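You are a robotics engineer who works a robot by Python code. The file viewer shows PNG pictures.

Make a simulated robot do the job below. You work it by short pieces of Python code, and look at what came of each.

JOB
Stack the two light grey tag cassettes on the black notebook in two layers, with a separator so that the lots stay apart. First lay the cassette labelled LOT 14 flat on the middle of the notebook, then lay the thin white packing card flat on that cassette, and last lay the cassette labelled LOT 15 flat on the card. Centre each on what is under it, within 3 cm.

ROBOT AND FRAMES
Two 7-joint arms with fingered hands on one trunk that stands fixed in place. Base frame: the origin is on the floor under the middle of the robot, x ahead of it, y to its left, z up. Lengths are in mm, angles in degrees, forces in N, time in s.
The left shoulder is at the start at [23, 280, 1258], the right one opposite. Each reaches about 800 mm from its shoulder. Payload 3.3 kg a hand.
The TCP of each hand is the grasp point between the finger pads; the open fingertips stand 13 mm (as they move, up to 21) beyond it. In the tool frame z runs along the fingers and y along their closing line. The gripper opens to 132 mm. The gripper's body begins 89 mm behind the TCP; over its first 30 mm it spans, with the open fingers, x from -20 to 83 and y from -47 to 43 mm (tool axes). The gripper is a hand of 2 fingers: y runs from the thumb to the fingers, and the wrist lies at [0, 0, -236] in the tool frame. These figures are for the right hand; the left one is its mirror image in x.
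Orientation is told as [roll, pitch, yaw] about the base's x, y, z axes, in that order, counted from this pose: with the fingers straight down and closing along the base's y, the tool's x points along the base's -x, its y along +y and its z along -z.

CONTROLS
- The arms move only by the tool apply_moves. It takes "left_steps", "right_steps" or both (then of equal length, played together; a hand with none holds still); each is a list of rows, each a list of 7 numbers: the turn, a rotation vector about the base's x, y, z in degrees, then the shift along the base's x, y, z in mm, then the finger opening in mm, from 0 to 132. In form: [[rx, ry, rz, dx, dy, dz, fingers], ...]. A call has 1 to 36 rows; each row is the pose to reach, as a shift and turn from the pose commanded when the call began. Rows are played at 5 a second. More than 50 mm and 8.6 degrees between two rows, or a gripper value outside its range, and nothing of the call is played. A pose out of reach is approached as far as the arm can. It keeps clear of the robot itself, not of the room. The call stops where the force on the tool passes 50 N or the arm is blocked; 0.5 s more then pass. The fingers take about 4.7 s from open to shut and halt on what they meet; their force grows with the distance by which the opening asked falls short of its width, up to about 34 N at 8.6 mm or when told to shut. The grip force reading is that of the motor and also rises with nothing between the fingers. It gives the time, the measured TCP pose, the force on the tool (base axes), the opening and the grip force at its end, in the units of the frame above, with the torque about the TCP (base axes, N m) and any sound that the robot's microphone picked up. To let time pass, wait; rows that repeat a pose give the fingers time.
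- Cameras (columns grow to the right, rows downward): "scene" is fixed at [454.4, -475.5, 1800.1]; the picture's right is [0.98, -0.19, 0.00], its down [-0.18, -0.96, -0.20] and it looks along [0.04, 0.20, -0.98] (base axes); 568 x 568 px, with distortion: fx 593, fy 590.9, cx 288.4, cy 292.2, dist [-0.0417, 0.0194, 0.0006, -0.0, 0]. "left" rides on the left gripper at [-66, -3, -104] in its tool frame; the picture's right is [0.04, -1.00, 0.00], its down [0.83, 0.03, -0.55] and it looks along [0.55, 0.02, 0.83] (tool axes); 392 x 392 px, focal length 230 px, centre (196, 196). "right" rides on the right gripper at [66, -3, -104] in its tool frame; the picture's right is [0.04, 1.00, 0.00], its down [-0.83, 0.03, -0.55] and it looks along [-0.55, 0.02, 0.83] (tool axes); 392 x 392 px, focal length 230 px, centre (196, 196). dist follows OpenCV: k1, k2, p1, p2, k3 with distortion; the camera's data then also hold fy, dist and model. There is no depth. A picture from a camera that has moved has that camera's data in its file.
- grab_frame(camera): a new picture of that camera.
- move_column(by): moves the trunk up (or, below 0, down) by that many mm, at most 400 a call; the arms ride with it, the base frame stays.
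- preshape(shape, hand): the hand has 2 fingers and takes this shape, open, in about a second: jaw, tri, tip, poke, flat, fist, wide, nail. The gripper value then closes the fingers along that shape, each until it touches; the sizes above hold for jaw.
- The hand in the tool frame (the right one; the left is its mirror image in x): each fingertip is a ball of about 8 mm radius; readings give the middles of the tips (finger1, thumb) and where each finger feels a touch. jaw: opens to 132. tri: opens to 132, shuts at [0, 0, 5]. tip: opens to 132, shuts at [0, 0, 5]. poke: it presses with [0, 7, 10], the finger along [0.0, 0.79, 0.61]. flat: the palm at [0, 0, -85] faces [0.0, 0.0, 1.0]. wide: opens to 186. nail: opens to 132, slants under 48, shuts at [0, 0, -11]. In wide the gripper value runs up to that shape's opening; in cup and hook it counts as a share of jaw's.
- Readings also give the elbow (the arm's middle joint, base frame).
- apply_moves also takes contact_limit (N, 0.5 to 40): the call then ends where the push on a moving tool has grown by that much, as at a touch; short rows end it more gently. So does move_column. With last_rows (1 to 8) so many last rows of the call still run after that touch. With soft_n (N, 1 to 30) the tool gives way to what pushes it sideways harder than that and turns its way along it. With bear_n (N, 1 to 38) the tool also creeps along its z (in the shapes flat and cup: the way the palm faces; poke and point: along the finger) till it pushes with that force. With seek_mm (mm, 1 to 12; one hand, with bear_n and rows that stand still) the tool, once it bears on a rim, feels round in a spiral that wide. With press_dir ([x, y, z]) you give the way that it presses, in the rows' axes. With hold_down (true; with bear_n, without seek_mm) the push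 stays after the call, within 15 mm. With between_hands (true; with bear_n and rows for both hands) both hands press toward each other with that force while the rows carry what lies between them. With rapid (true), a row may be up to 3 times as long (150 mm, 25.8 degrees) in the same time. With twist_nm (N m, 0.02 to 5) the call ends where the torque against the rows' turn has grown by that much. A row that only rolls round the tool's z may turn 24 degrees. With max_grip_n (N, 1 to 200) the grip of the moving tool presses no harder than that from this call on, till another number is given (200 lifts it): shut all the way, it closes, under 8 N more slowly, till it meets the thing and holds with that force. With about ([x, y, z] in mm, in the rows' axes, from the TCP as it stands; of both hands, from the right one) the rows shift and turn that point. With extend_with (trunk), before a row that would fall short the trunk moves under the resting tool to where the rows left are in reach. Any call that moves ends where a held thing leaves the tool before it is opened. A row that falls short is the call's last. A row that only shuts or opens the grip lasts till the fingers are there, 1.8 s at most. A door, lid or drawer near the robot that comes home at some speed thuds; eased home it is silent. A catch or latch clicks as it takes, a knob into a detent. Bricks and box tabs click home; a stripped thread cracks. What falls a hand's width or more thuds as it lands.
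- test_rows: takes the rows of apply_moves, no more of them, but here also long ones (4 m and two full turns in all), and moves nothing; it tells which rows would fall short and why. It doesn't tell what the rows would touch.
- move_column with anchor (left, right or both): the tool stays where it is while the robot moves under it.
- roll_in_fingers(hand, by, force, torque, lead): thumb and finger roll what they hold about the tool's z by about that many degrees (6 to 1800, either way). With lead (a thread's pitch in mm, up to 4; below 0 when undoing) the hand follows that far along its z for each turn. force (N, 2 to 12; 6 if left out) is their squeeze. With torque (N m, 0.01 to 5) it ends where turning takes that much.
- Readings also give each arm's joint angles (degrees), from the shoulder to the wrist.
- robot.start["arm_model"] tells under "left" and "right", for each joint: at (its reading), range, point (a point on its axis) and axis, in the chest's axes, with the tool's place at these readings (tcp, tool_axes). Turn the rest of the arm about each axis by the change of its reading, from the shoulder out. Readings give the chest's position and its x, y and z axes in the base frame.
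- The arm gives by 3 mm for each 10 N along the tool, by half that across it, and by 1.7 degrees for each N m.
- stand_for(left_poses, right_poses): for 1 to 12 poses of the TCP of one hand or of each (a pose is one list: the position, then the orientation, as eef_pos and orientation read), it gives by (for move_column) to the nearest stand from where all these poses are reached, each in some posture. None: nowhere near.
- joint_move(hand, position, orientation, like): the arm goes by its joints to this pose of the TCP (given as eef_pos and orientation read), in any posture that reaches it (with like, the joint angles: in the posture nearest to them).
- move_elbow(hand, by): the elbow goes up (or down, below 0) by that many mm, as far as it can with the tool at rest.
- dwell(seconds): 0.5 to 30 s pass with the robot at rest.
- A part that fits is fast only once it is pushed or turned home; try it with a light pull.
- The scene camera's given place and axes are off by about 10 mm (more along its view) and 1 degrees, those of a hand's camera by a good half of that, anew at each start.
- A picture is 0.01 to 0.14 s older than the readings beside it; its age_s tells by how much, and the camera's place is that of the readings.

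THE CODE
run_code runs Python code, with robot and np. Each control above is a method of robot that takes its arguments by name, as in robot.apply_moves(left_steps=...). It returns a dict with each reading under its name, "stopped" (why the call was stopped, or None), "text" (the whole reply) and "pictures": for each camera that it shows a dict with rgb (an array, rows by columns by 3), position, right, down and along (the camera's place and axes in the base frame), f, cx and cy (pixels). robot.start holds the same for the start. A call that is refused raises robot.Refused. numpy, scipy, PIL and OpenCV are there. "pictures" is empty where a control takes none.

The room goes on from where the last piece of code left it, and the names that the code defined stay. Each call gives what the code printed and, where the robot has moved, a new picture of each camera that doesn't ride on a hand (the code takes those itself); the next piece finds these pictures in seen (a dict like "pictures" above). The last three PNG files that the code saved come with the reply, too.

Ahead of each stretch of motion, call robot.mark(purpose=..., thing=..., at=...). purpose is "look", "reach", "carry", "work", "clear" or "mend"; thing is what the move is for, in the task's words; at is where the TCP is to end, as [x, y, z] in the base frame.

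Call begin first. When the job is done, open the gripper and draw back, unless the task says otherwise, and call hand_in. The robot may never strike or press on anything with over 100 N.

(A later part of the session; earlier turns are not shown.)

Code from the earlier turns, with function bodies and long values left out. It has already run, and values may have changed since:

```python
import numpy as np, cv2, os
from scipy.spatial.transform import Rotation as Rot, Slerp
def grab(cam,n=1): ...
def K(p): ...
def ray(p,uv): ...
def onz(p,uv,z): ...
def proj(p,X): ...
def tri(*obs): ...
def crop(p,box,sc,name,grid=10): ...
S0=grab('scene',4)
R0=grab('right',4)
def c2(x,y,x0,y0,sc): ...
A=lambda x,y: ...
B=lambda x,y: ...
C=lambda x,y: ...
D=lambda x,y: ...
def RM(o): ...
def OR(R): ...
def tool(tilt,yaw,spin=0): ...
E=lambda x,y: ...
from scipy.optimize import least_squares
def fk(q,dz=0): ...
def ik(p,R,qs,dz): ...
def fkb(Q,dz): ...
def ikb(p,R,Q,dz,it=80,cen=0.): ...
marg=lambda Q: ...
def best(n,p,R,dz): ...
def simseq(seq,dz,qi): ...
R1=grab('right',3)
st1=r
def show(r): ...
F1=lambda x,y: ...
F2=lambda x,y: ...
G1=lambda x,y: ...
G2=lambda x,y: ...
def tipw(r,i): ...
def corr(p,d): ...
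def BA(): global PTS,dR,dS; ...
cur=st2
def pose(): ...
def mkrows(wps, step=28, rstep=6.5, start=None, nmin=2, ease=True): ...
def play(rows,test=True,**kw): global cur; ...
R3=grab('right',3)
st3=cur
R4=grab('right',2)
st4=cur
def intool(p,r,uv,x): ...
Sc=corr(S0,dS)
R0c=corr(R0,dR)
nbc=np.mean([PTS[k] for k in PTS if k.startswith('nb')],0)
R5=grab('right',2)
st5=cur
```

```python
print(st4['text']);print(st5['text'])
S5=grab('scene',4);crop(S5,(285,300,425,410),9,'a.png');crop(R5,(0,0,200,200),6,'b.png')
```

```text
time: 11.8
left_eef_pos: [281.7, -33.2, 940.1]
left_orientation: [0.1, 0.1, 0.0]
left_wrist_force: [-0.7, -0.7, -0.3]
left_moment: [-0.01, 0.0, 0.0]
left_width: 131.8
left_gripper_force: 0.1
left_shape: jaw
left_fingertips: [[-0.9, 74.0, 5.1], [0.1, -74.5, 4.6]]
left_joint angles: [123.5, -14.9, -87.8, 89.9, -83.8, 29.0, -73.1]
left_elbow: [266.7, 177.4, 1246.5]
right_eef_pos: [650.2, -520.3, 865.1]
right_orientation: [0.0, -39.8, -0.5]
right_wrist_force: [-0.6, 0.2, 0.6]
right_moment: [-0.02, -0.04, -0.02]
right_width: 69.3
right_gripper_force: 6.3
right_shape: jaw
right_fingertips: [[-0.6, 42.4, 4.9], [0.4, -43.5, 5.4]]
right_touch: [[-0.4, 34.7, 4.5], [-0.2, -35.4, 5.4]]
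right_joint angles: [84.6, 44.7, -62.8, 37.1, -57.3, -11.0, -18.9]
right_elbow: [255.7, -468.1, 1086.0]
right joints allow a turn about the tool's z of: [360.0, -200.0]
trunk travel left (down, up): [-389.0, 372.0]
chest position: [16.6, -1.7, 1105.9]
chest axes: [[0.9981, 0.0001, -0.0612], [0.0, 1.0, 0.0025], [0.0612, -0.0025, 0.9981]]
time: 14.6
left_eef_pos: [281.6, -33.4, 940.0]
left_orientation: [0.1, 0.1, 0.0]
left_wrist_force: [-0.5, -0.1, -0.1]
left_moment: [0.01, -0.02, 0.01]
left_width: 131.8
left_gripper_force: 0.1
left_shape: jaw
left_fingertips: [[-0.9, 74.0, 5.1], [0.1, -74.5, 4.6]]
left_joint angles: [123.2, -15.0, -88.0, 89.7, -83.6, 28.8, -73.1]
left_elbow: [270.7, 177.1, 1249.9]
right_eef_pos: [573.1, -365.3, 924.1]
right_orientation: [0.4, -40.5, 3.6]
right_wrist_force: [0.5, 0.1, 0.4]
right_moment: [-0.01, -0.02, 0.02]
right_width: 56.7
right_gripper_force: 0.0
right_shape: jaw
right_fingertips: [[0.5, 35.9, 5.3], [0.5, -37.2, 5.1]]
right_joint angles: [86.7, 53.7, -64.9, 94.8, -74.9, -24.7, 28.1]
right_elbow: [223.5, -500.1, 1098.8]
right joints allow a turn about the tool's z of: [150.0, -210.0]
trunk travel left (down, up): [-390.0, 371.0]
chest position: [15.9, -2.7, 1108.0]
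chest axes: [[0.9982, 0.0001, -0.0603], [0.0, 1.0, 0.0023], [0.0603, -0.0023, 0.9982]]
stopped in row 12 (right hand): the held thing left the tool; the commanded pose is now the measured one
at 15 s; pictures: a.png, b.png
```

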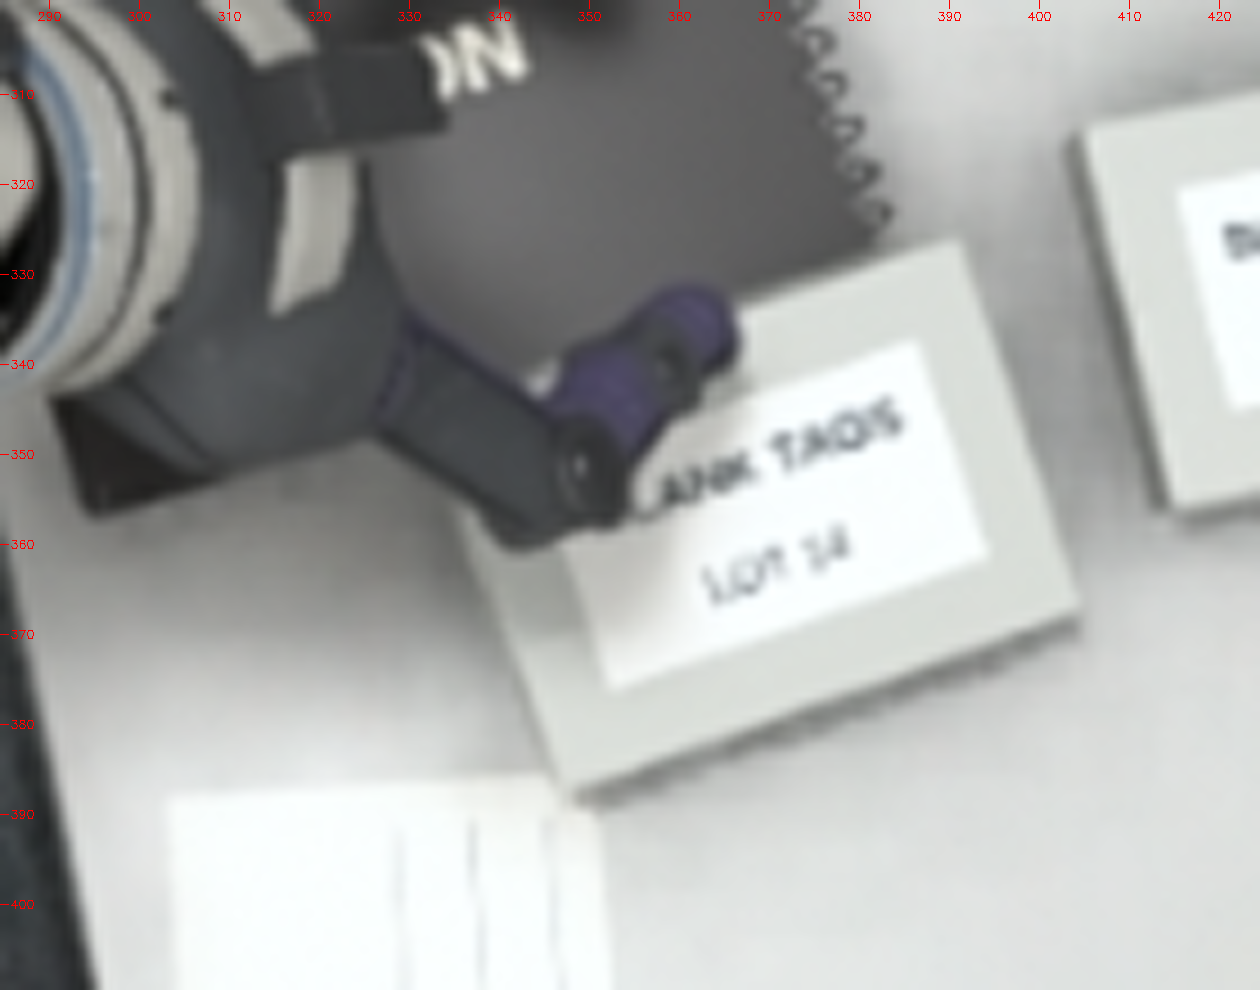

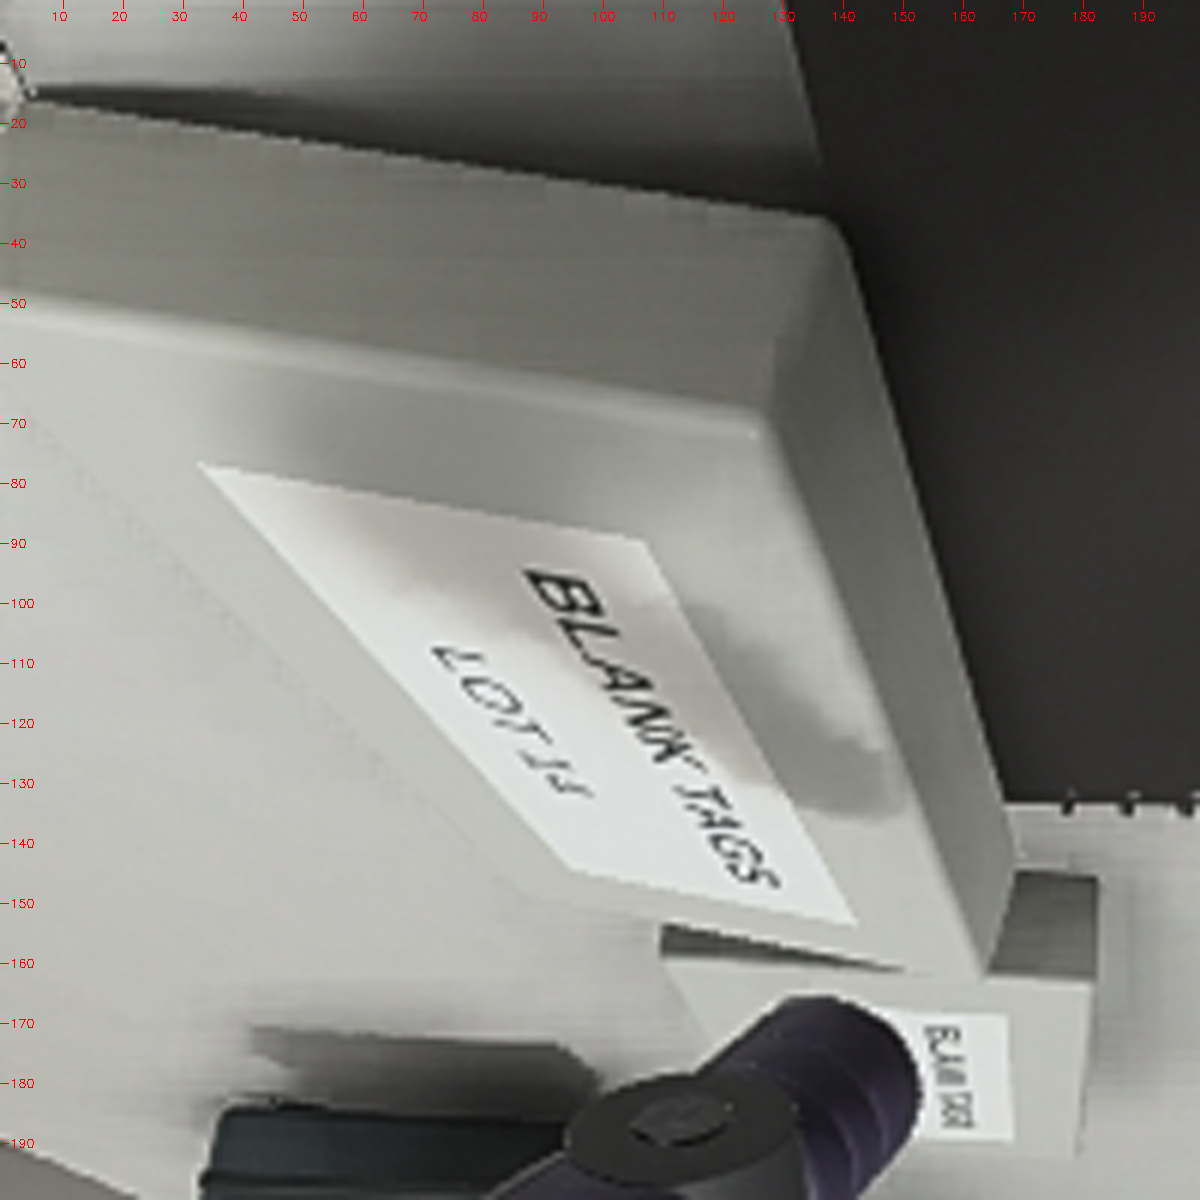

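```python
MOD={'n+':[-49,34.7,0],'n-':[-49,-34.7,0],'f+':[49,34.7,0],'f-':[49,-34.7,0],'a':[-36,20.4,0],'b':[-36,-20.4,0],'c':[36,20.4,0],'d':[36,-20.4,0]}
def fitpose(ob,x0,mod=MOD):
    def f(x):
        Rm=Rot.from_euler('xyz',x[3:],degrees=True).as_matrix()
        return np.concatenate([proj(c,x[:3]+Rm@np.array(mod[k]))[0]-uv for c,k,uv in ob])
    o=least_squares(f,x0,loss='soft_l1');print(o.x.round(1),'rms px',np.sqrt((o.fun**2).mean()).round(2));return o.x
J=lambda x,y:c2(x,y,285,300,9);J2=lambda x,y:c2(x,y,0,0,6);R5c=corr(R5,dR)
x14=fitpose([(Sc,'f+',J(958,237)),(Sc,'f-',J(1082,607)),(Sc,'n-',J(570,795)),(Sc,'c',J(916,339)),(Sc,'d',J(989,555)),(Sc,'b',J(610,692)),
(R5c,'a',J2(643,540)),(R5c,'b',J2(196,461)),(R5c,'c',J2(858,926)),(R5c,'d',J2(567,869)),(R5c,'n+',J2(765,422)),(R5c,'f+',J2(986,980))],[595,-430,874,8,0,8])
Rm=Rot.from_euler('xyz',x14[3:],degrees=True).as_matrix()
for h in (18,20,22): print(h,(proj(R5c,x14[:3]+Rm@[-49,34.7,-h])+.5)*6)
# how it sat in the first grip
R4c=corr(R4,dR)
x4=fitpose([(R4c,'a',F1(779,524)),(R4c,'b',F1(473,513)),(R4c,'c',F1(693,640)),(R4c,'d',F1(515,635)),(R4c,'n+',F1(940,470)),(R4c,'n-',F1(329,450))],[654,-520,869,0,0,0])
print(tipw(st4,0),tipw(st4,1))
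```

```text
[ 5.936e+02 -4.304e+02  8.756e+02  9.700e+00  5.000e-01  7.100e+00] rms px 0.71
18 [[828.07326853 235.2971812 ]]
20 [[834.94254606 214.99276611]]
22 [[841.74420695 194.88821432]]
[ 6.536e+02 -5.184e+02  8.702e+02 -3.000e-01 -1.100e+00  0.000e+00] rms px 1.26
[ 654.16737576 -477.93300824  861.71947655] [ 652.96955476 -563.82582595  860.69522509]
at 15 s; pictures: none, as the robot has not moved
```

```python
def tool2(tilt,yaw,roll): return Rot.from_euler('z',yaw,degrees=True).as_matrix()@Rot.from_euler('x',roll,degrees=True).as_matrix()@tool(tilt,0,0)
Rg=tool2(40,7.1,8.5)
g=x14[:3]+Rm@[0,0,-9.5]-Rg@[0,0,5.2];print(g)
robot.mark(purpose='mend',thing='cassette LOT 14',at=[float(x) for x in g.round()])
play(mkrows([(g+[-2,-2,40],Rg,88)],step=15),test=False)
play(mkrows([(g,Rg,88)],step=10),test=False,contact_limit=4)
R6=grab('right',2);crop(R6,(0,0,392,300),3,'a.png',20);st6=cur
print(tipw(cur,0),tipw(cur,1))
```

```text
[ 590.05577671 -429.8269793   870.15843101]
time: 16.9
right_eef_pos: [588.7, -431.7, 909.4]
right_orientation: [10.7, -39.4, 0.3]
right_wrist_force: [-0.2, 0.2, 0.1]
right_moment: [0.0, -0.02, 0.03]
right_width: 87.3
right_gripper_force: 0.0
right_shape: jaw
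right_fingertips: [[0.4, 52.3, 4.5], [-0.3, -52.9, 4.7]]
right_joint angles: [83.6, 58.8, -62.9, 75.8, -65.9, -7.5, 6.7]
right_elbow: [205.5, -516.5, 1095.2]
right joints allow a turn about the tool's z of: [180.0, -190.0]
chest position: [16.0, -3.0, 1108.0]
time: 18.8
right_eef_pos: [592.0, -429.6, 873.2]
right_orientation: [11.2, -39.6, -0.1]
right_wrist_force: [0.7, -0.4, 1.4]
right_moment: [-0.09, 0.01, 0.02]
right_width: 87.3
right_gripper_force: 0.1
right_shape: jaw
right_fingertips: [[0.4, 52.3, 4.5], [-0.3, -52.9, 4.7]]
right_touch: [-, [4.3, -58.9, 13.1]]
right_joint angles: [77.7, 59.0, -63.3, 76.2, -59.7, -7.7, 5.4]
right_elbow: [197.9, -516.7, 1072.8]
right joints allow a turn about the tool's z of: [180.0, -190.0]
chest position: [15.7, -2.9, 1108.1]
[ 588.12140416 -377.41514189  877.3709805 ] [ 601.63052912 -480.59651237  861.92176279]
at 19 s; pictures: scene, a.png
```

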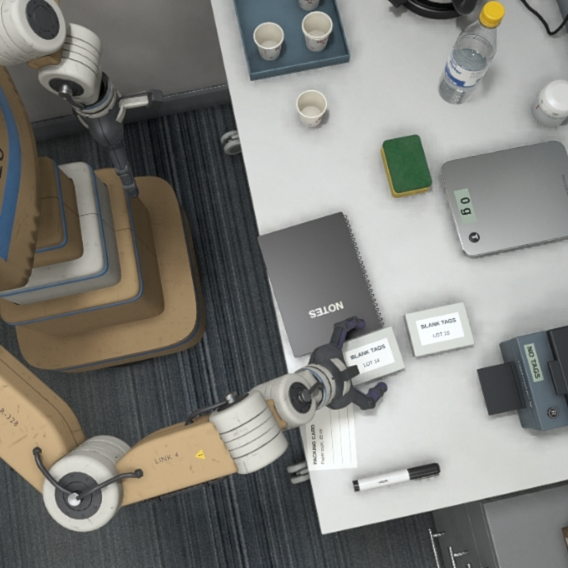

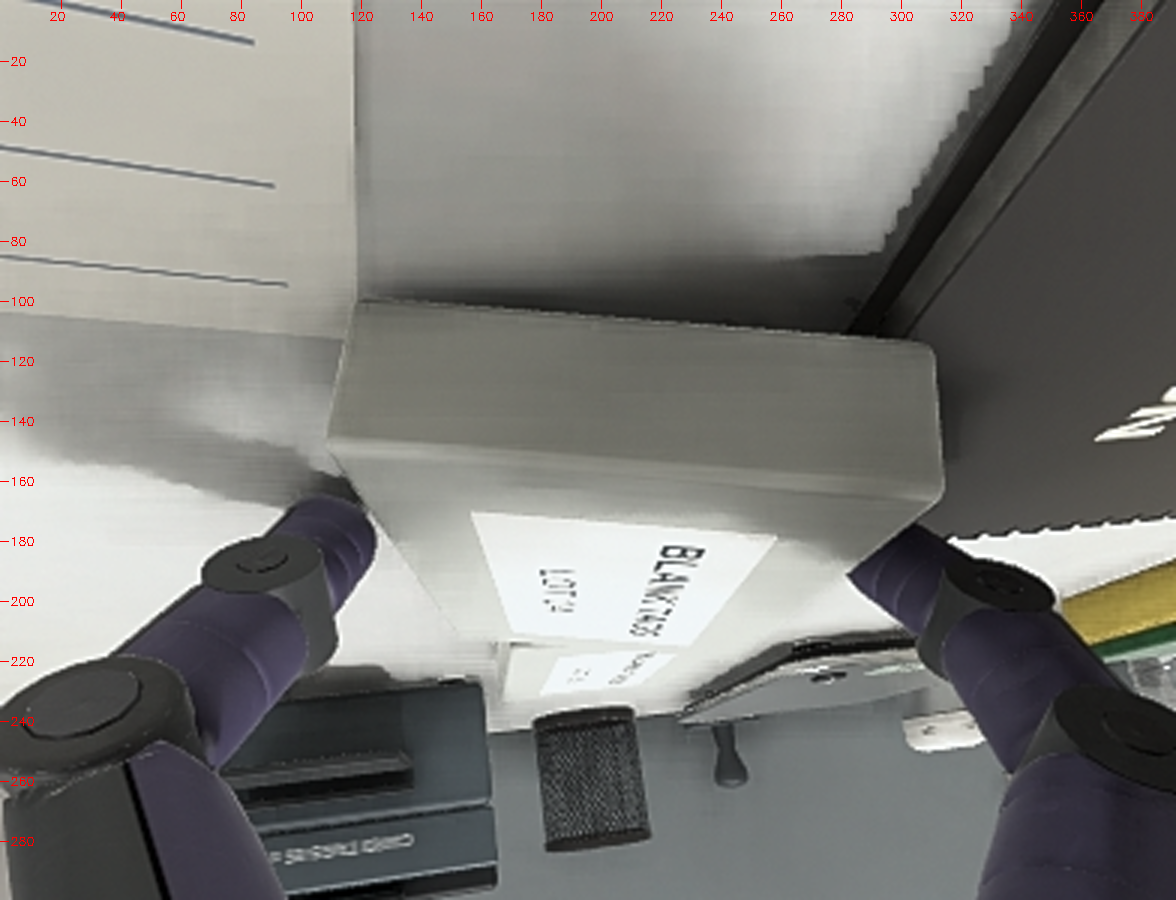

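```python
play([[0,0,0,-1,0,0,0],[0,0,0,-1,0,-0.5,0],[0,0,0,-1,0,-0.5,0],[0,0,0,-1,0,-0.5,0]],test=False,max_grip_n=30)
R7=grab('right',2);crop(R7,(0,0,392,300),3,'a.png',20);st7=cur
```

```text
time: 20.1
right_eef_pos: [589.7, -429.2, 870.1]
right_orientation: [11.3, -39.6, 0.0]
right_wrist_force: [0.0, 0.1, 2.2]
right_mean force: [0.04, -0.02, 2.86]
right_moment: [0.09, 0.01, -0.02]
right_width: 68.6
right_gripper_force: 0.7
right_shape: jaw
right_fingertips: [[-0.2, 41.0, 4.3], [-0.5, -43.8, 4.1]]
right_touch: [[4.7, 40.9, 13.5], [2.7, -40.7, 7.4]]
right_joint angles: [77.5, 59.1, -63.3, 76.4, -59.5, -7.7, 5.4]
right_elbow: [202.1, -515.8, 1073.5]
right joints allow a turn about the tool's z of: [180.0, -190.0]
chest position: [15.6, -2.7, 1108.1]
at 20 s; pictures: scene, a.png
```

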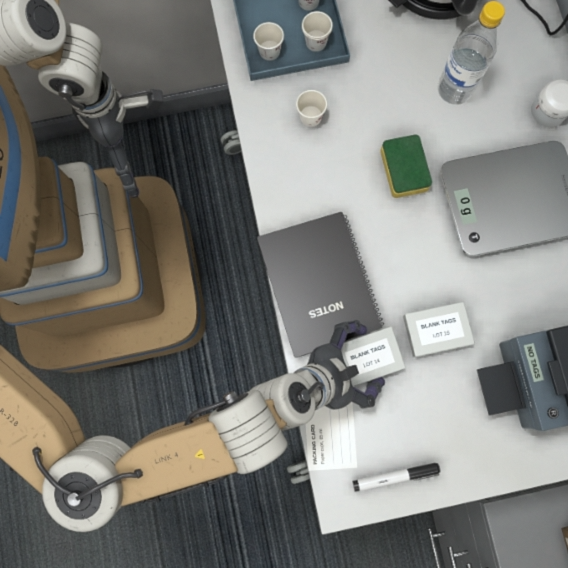

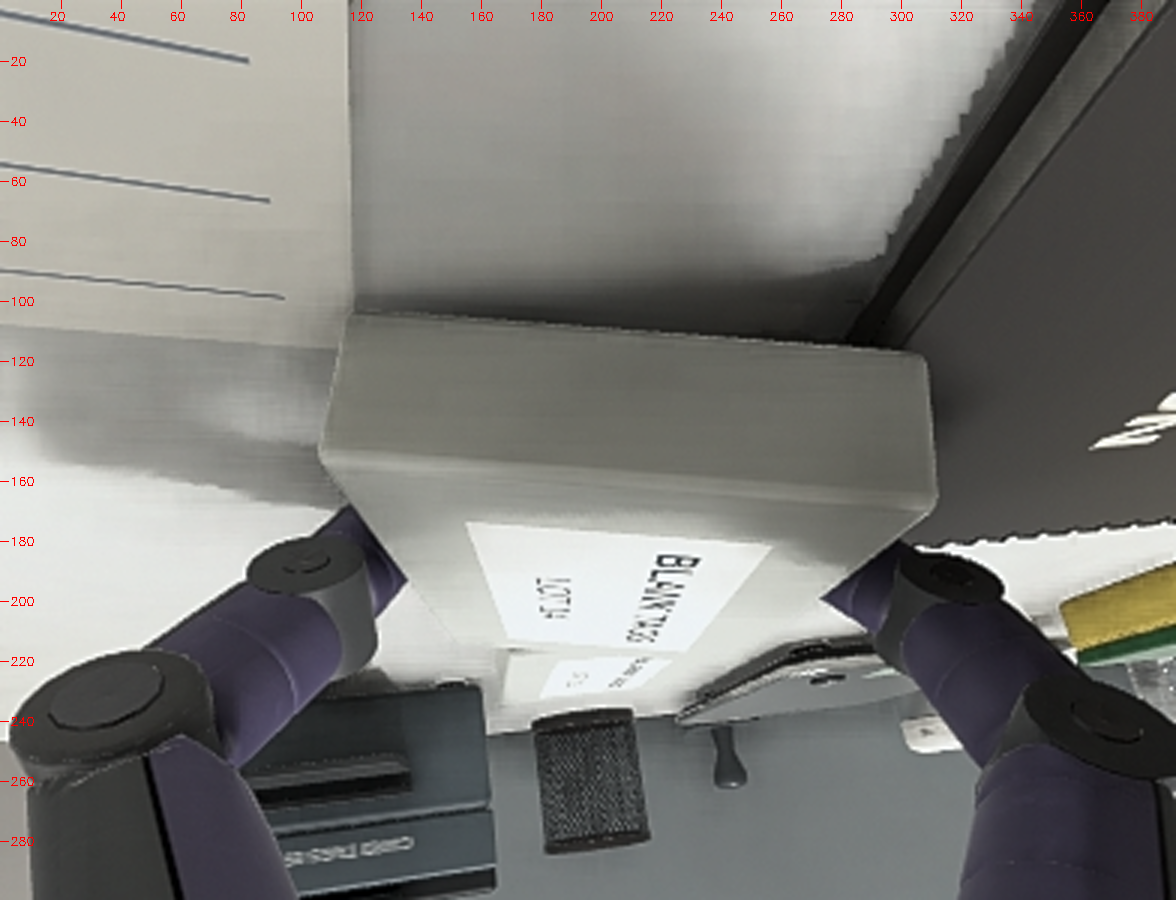

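```python
play([[0,0,0,0,0,2,0]]*3,test=False)
R8=grab('right',2);crop(R8,(0,0,392,300),3,'a.png',20);st8=cur
```

```text
time: 21.1
right_eef_pos: [588.6, -429.8, 870.8]
right_orientation: [11.4, -39.5, -0.1]
right_wrist_force: [0.4, -0.4, -0.1]
right_mean force: [-0.32, -0.01, 0.09]
right_moment: [0.01, 0.01, -0.01]
right_width: 62.3
right_gripper_force: 30.2
right_shape: jaw
right_fingertips: [[0.0, 39.8, 5.4], [0.5, -40.1, 4.1]]
right_touch: [[-0.3, 34.9, 4.8], [0.2, -35.0, 4.3]]
right_joint angles: [77.6, 59.2, -63.2, 76.5, -59.8, -7.7, 5.6]
right_elbow: [202.1, -515.8, 1073.5]
right joints allow a turn about the tool's z of: [180.0, -190.0]
chest position: [16.0, -3.0, 1108.0]
at 21 s; pictures: scene, a.png
```

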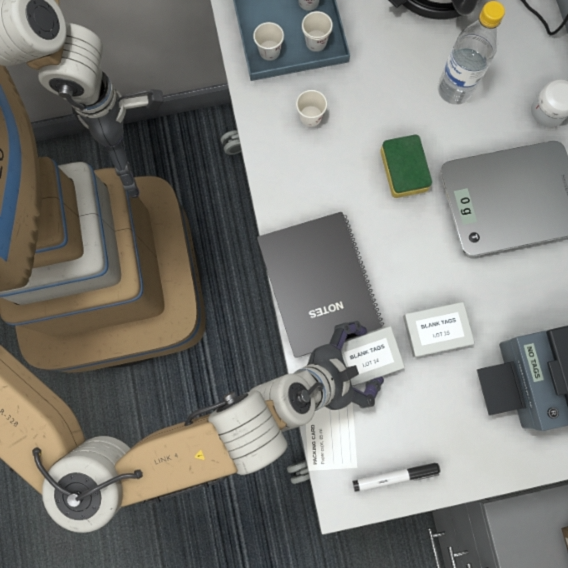

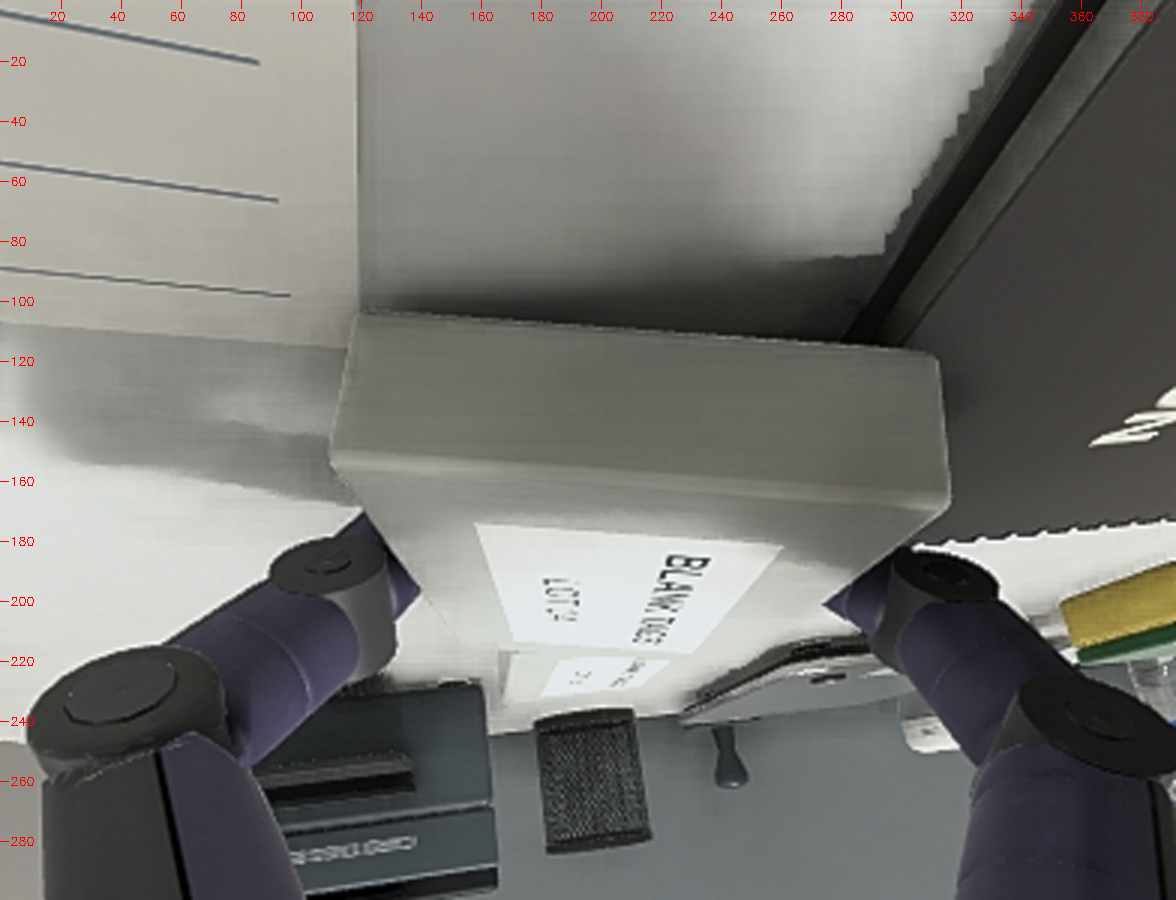

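```python
robot.mark(purpose='carry',thing='cassette LOT 14',at=[535,-296,876])
play(mkrows([([588,-429,892],tool2(40,6.5,-1),0)],step=7,rstep=3),test=False)
R9=grab('right',2);crop(R9,(0,0,392,300),3,'a.png',20);st9=cur
```

```text
time: 22.4
right_eef_pos: [588.5, -430.2, 893.2]
right_orientation: [-1.3, -40.1, 7.1]
right_wrist_force: [0.0, 0.3, -0.4]
right_moment: [0.0, 0.02, -0.02]
right_width: 62.3
right_gripper_force: 30.8
right_shape: jaw
right_fingertips: [[0.0, 39.8, 5.4], [0.5, -40.1, 4.1]]
right_touch: [[0.0, 35.0, 5.0], [0.1, -35.2, 3.9]]
right_joint angles: [81.9, 58.0, -64.5, 83.0, -65.2, -18.7, 8.5]
right_elbow: [209.7, -513.5, 1084.9]
right joints allow a turn about the tool's z of: [180.0, -190.0]
chest position: [16.0, -2.9, 1108.0]
at 22 s; pictures: scene, a.png
```

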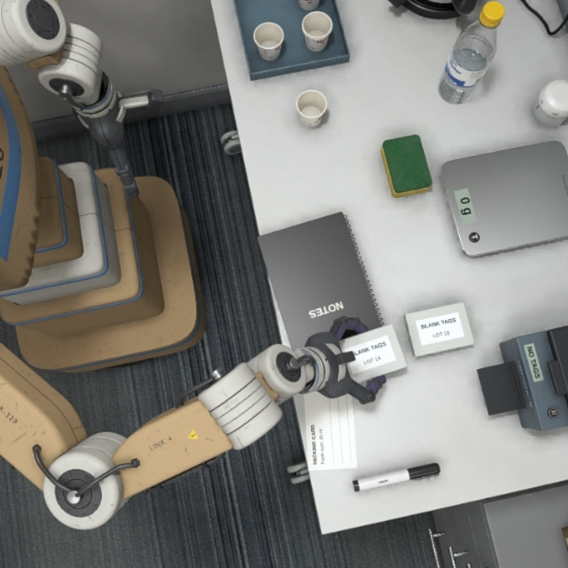

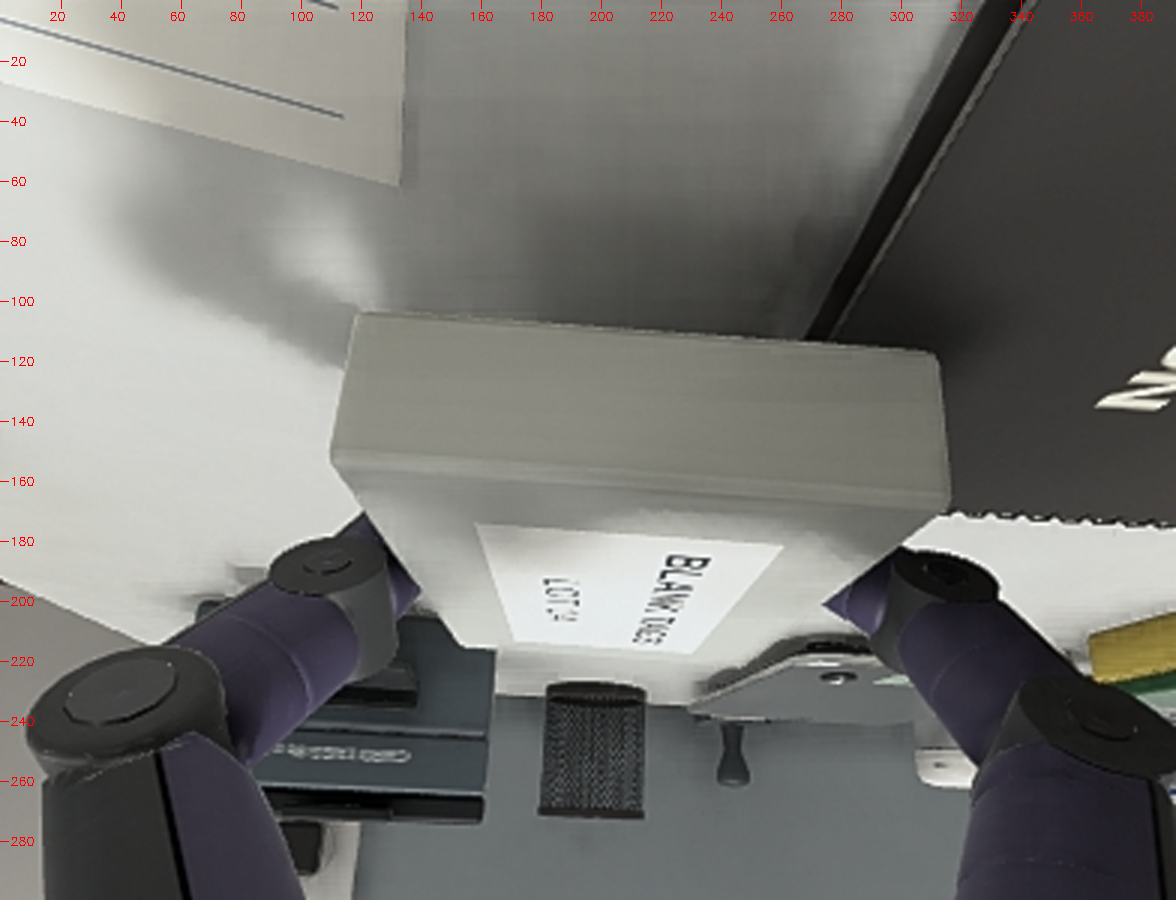

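```python
R9c=corr(R9,dR)
x9=fitpose([(R9c,'a',F1(785,547)),(R9c,'b',F1(475,522)),(R9c,'c',F1(694,654)),(R9c,'d',F1(513,641)),(R9c,'n+',F1(951,505)),(R9c,'n-',F1(330,456))],[594,-430,899,0,0,7])
Rp=tool2(40,5.9,-1.2)
play(mkrows([([565,-365,900],Rp,0),([536,-298,892],Rp,0),([535,-296,884],Rp,0)],step=20),test=False)
if not cur['stopped']:
    play([[0,0,0,0,0,-d,0] for d in (3,5,7,9,11,13)],test=False,contact_limit=2.5)
R10=grab('right',2);crop(R10,(0,0,392,300),3,'a.png',20);st10=cur
```

```text
[ 5.915e+02 -4.266e+02  9.011e+02  1.300e+00 -8.000e-01  6.200e+00] rms px 1.05
time: 24.8
right_eef_pos: [535.2, -294.5, 882.3]
right_orientation: [-1.9, -39.9, 7.5]
right_wrist_force: [-0.3, -1.0, -0.8]
right_moment: [-0.02, 0.0, 0.04]
right_width: 62.3
right_gripper_force: 29.9
right_shape: jaw
right_fingertips: [[0.0, 39.8, 5.4], [0.5, -40.1, 4.1]]
right_touch: [[-0.3, 34.1, 5.3], [-0.1, -35.0, 3.9]]
right_joint angles: [90.5, 49.8, -80.3, 110.0, -72.5, -31.3, 46.2]
right_elbow: [241.1, -484.8, 1105.2]
right joints allow a turn about the tool's z of: [130.0, -220.0]
chest position: [15.8, -1.9, 1108.8]
time: 26.2
right_eef_pos: [536.3, -294.3, 879.1]
right_orientation: [-1.7, -39.9, 7.3]
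right_wrist_force: [-1.2, 0.4, 0.0]
right_moment: [0.04, 0.0, 0.03]
right_width: 62.3
right_gripper_force: 30.1
right_shape: jaw
right_fingertips: [[0.0, 39.8, 5.4], [0.5, -40.1, 4.1]]
right_touch: [[-0.7, 35.3, 5.3], [-0.3, -35.3, 4.3]]
right_joint angles: [89.6, 50.0, -80.4, 109.5, -71.4, -31.7, 45.1]
right_elbow: [237.5, -483.4, 1100.4]
right joints allow a turn about the tool's z of: [130.0, -220.0]
chest position: [15.7, -1.8, 1108.8]
stopped in row 4 (right hand): the force on the tool changed by as much as was asked; the commanded pose now lies on the row's line, as far along as the tool got
at 26 s; pictures: scene, a.png
```

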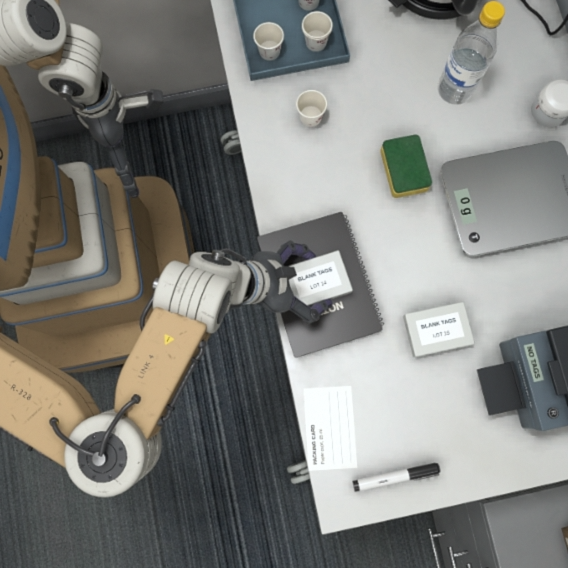

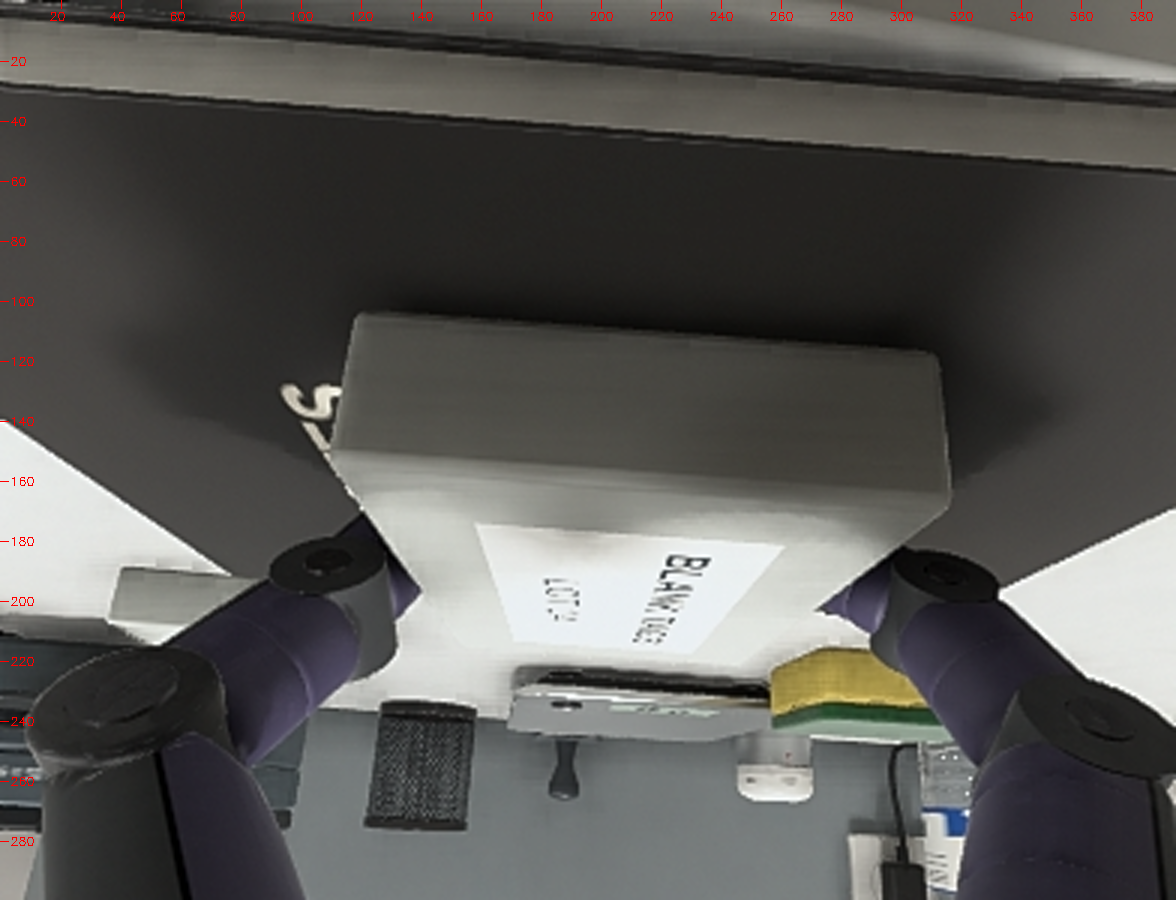

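```python
play([[0,0,0,0,0,-d,0] for d in (1.5,3,4,5)],test=False,contact_limit=5)
R10=grab('right',2);crop(R10,(0,0,392,300),3,'a.png',20);st10=cur
```

```text
time: 27.4
right_eef_pos: [536.6, -294.6, 878.9]
right_orientation: [-1.2, -40.1, 6.9]
right_wrist_force: [-0.4, 0.1, 0.7]
right_moment: [0.03, -0.01, 0.02]
right_width: 62.3
right_gripper_force: 30.2
right_shape: jaw
right_fingertips: [[0.0, 39.8, 5.4], [0.5, -40.1, 4.1]]
right_touch: [[-0.2, 35.6, 5.1], [-0.2, -34.5, 3.0]]
right_joint angles: [89.3, 50.3, -80.2, 109.6, -70.9, -31.8, 44.9]
right_elbow: [240.6, -487.1, 1099.0]
right joints allow a turn about the tool's z of: [130.0, -220.0]
chest position: [15.7, -1.9, 1108.8]
stopped in row 3 (right hand): the force on the tool changed by as much as was asked; the commanded pose now lies on the row's line, as far along as the tool got
at 27 s; pictures: scene, a.png
```

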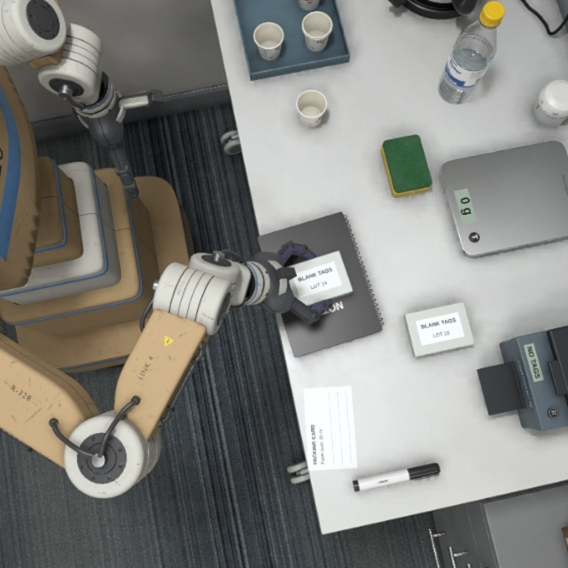

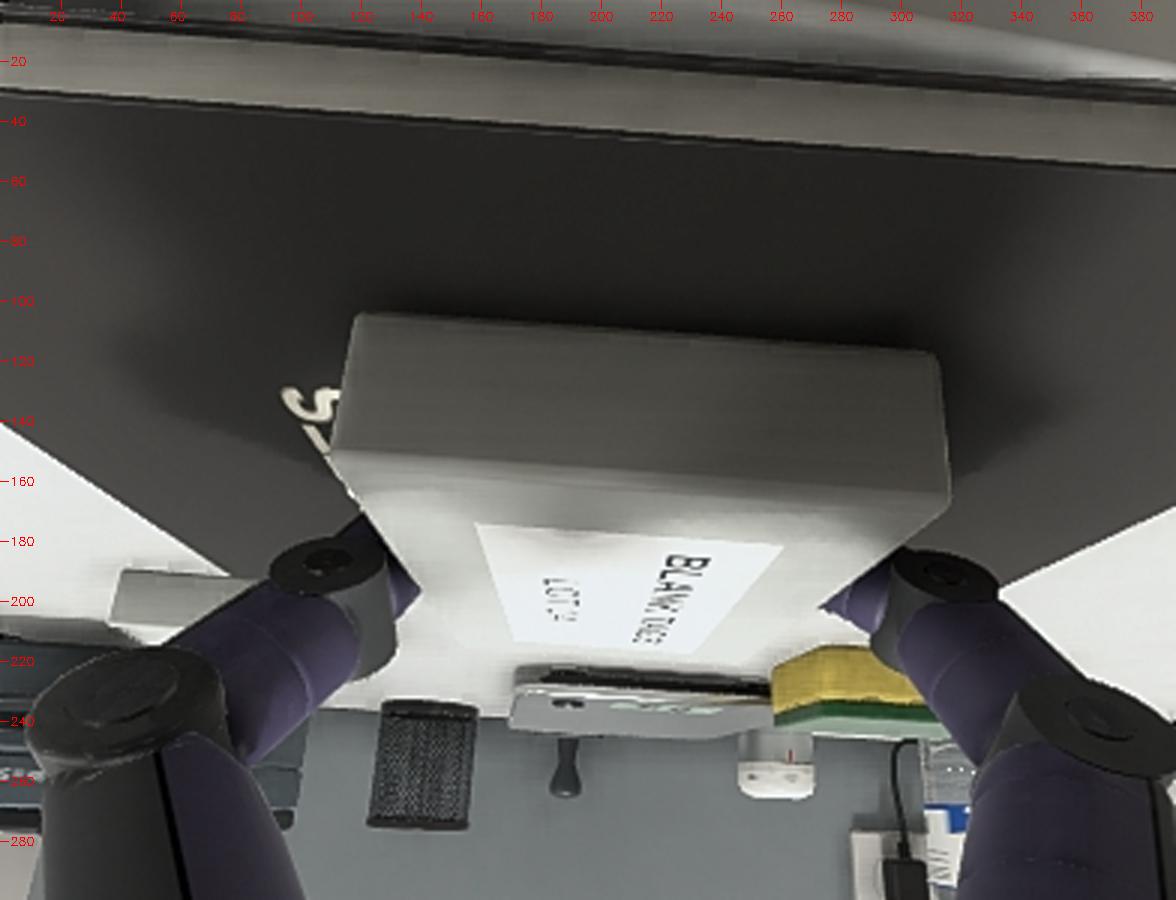

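```python
S10=grab('scene',4);crop(S10,(285,370,385,490),9,'a.png')
cc=np.array([onz(Sc,uv,848.7) for uv in (E(164,163),E(596,142),E(652,878),E(216,908))]);print(cc.round(1),cc.mean(0))
ax=(cc[0]+cc[1]-cc[2]-cc[3])/2;a0=np.degrees(np.arctan2(ax[1],ax[0]));print(a0,np.linalg.norm(ax))
u=lambda a:np.array([np.cos(np.radians(a)),np.sin(np.radians(a)),0])
m0=cc.mean(0)+15*u(a0);m1=np.array([484,-500,848.7])+15*u(27)
def tcp_for(m,Rt,z): return np.array([m[0],m[1],z])-Rt@[0,0,5]
for y0 in (30,40):
  w=[([530,-297,925],tool(42,7,0),84),(tcp_for(m0,tool(73,y0,0),885),tool(73,y0,0),40),(tcp_for(m0,tool(73,y0,0),859),tool(73,y0,0),40),(tcp_for(m1,tool(73,y0-55,0),859),tool(73,y0-55,0),40),
   ([450,-505,905],tool(78,y0-45,20),40),([390,-540,870],tool(90,20,85),30),([395,-540,852],tool(90,20,90),30),([433,-526,852],tool(90,20,90),30),([433,-520,905],tool(90,20,90),0),([478,-301,900],tool(90,-1,90),0),([478,-301,884],tool(90,-1,90),0),([445,-301,880],tool(90,-1,90),0)]
  print(y0,robot.test_rows(right_steps=mkrows(w,ease=False))['text'])
```

```text
[[ 482.1 -456.3  848.7]
 [ 558.1 -468.1  848.7]
 [ 539.7 -594.1  848.7]
 [ 464.6 -583.5  848.7]] [ 511.10572163 -525.4974332   848.7       ]
81.94924789175829 127.83860877651657
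30 every row is in reach
right fingertips at the last pose, as now bent (base frame): [[449.0, -301.0, 919.0], [448.0, -302.0, 839.0]]
40 every row is in reach
right fingertips at the last pose, as now bent (base frame): [[449.0, -301.0, 919.0], [448.0, -302.0, 839.0]]
at 27 s; pictures: scene, a.png
```

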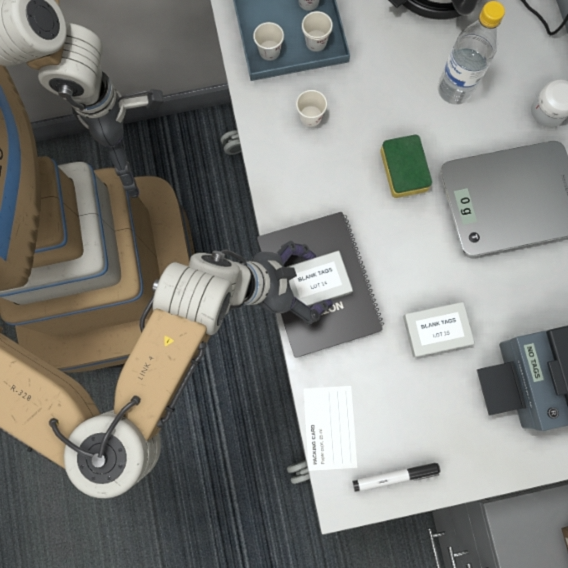

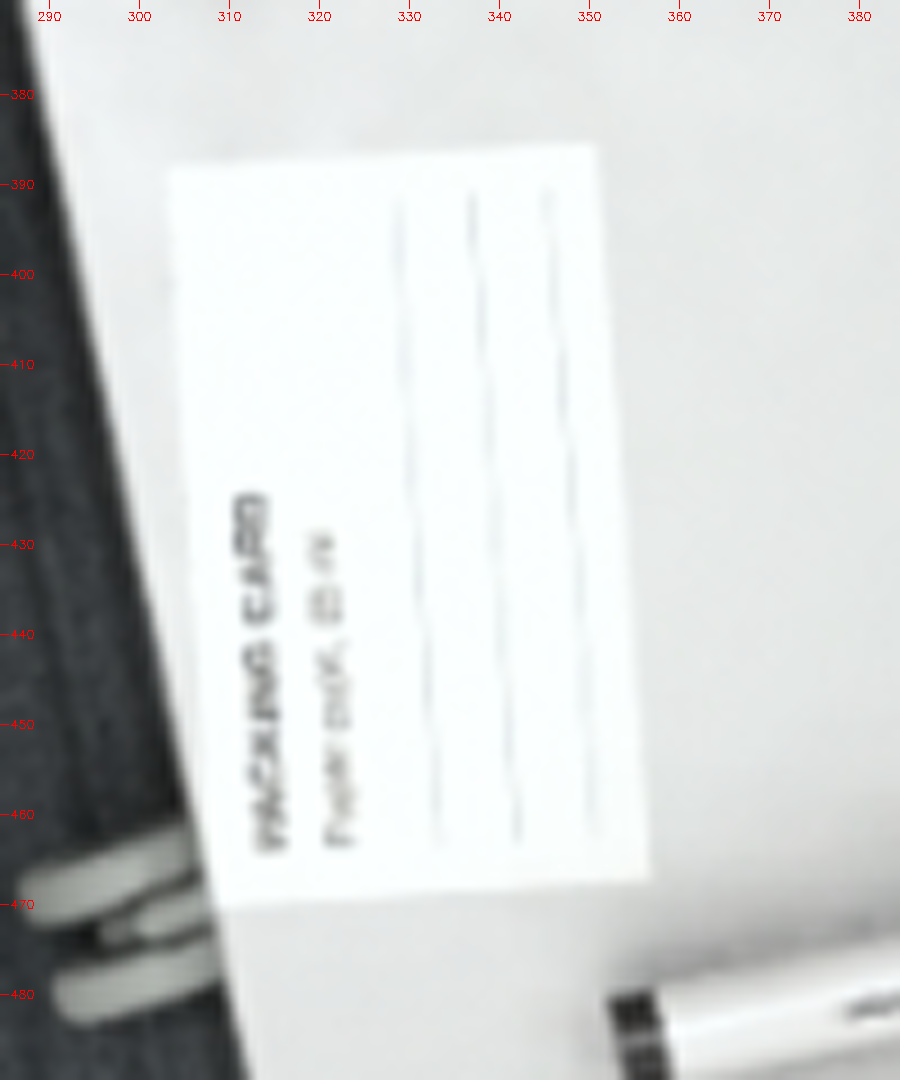

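```python
robot.mark(purpose='clear',thing='cassette LOT 14',at=[537,-295,879])
play([[0,0,0,0,0,0.5,84]],test=False)
if cur['right_width']>76:
    Ra=tool(73,35,0);h=tcp_for(m0,Ra,870)
    robot.mark(purpose='reach',thing='packing card',at=[float(x) for x in tcp_for(m0,Ra,860).round()])
    play(mkrows([([531,-298,922],tool(42,7,0),84),([518,-410,922],tool(60,22,0),40),(h+[0,0,14],Ra,40),(h,Ra,40)],step=24),test=False)
S11=grab('scene',3);crop(S11,(240,200,420,500),4,'a.png');st11=cur
R11=grab('right',2);crop(R11,(0,0,392,300),3,'b.png',20)
print(tipw(cur,0),tipw(cur,1))
```

```text
time: 28.6
right_eef_pos: [536.0, -294.3, 879.1]
right_orientation: [-1.3, -40.1, 7.0]
right_wrist_force: [0.2, -0.6, 1.3]
right_moment: [0.02, -0.01, 0.0]
right_width: 86.3
right_gripper_force: 0.1
right_shape: jaw
right_fingertips: [[0.0, 51.5, 4.8], [-0.2, -50.3, 4.6]]
right_joint angles: [89.3, 50.3, -80.2, 109.8, -71.0, -31.9, 45.2]
right_elbow: [235.9, -484.7, 1101.9]
right joints allow a turn about the tool's z of: [130.0, -220.0]
chest position: [15.7, -1.9, 1108.8]
time: 32.4
right_eef_pos: [507.2, -514.1, 871.3]
right_orientation: [-0.6, -72.9, 35.1]
right_wrist_force: [0.2, 0.2, 0.7]
right_moment: [0.02, 0.01, 0.02]
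right_width: 38.1
right_gripper_force: 0.2
right_shape: jaw
right_fingertips: [[-0.1, 27.1, 6.4], [0.0, -29.1, 5.4]]
right_joint angles: [58.2, 80.8, -87.4, 70.2, 13.4, 43.2, -9.5]
right_elbow: [91.9, -561.2, 1066.9]
right joints allow a turn about the tool's z of: [250.0, -190.0]
chest position: [16.3, -4.5, 1111.1]
[ 496.90712948 -488.29416078  869.43038007] [ 527.9484282  -535.15298885  869.80187189]
at 32 s; pictures: scene, a.png, b.png
```

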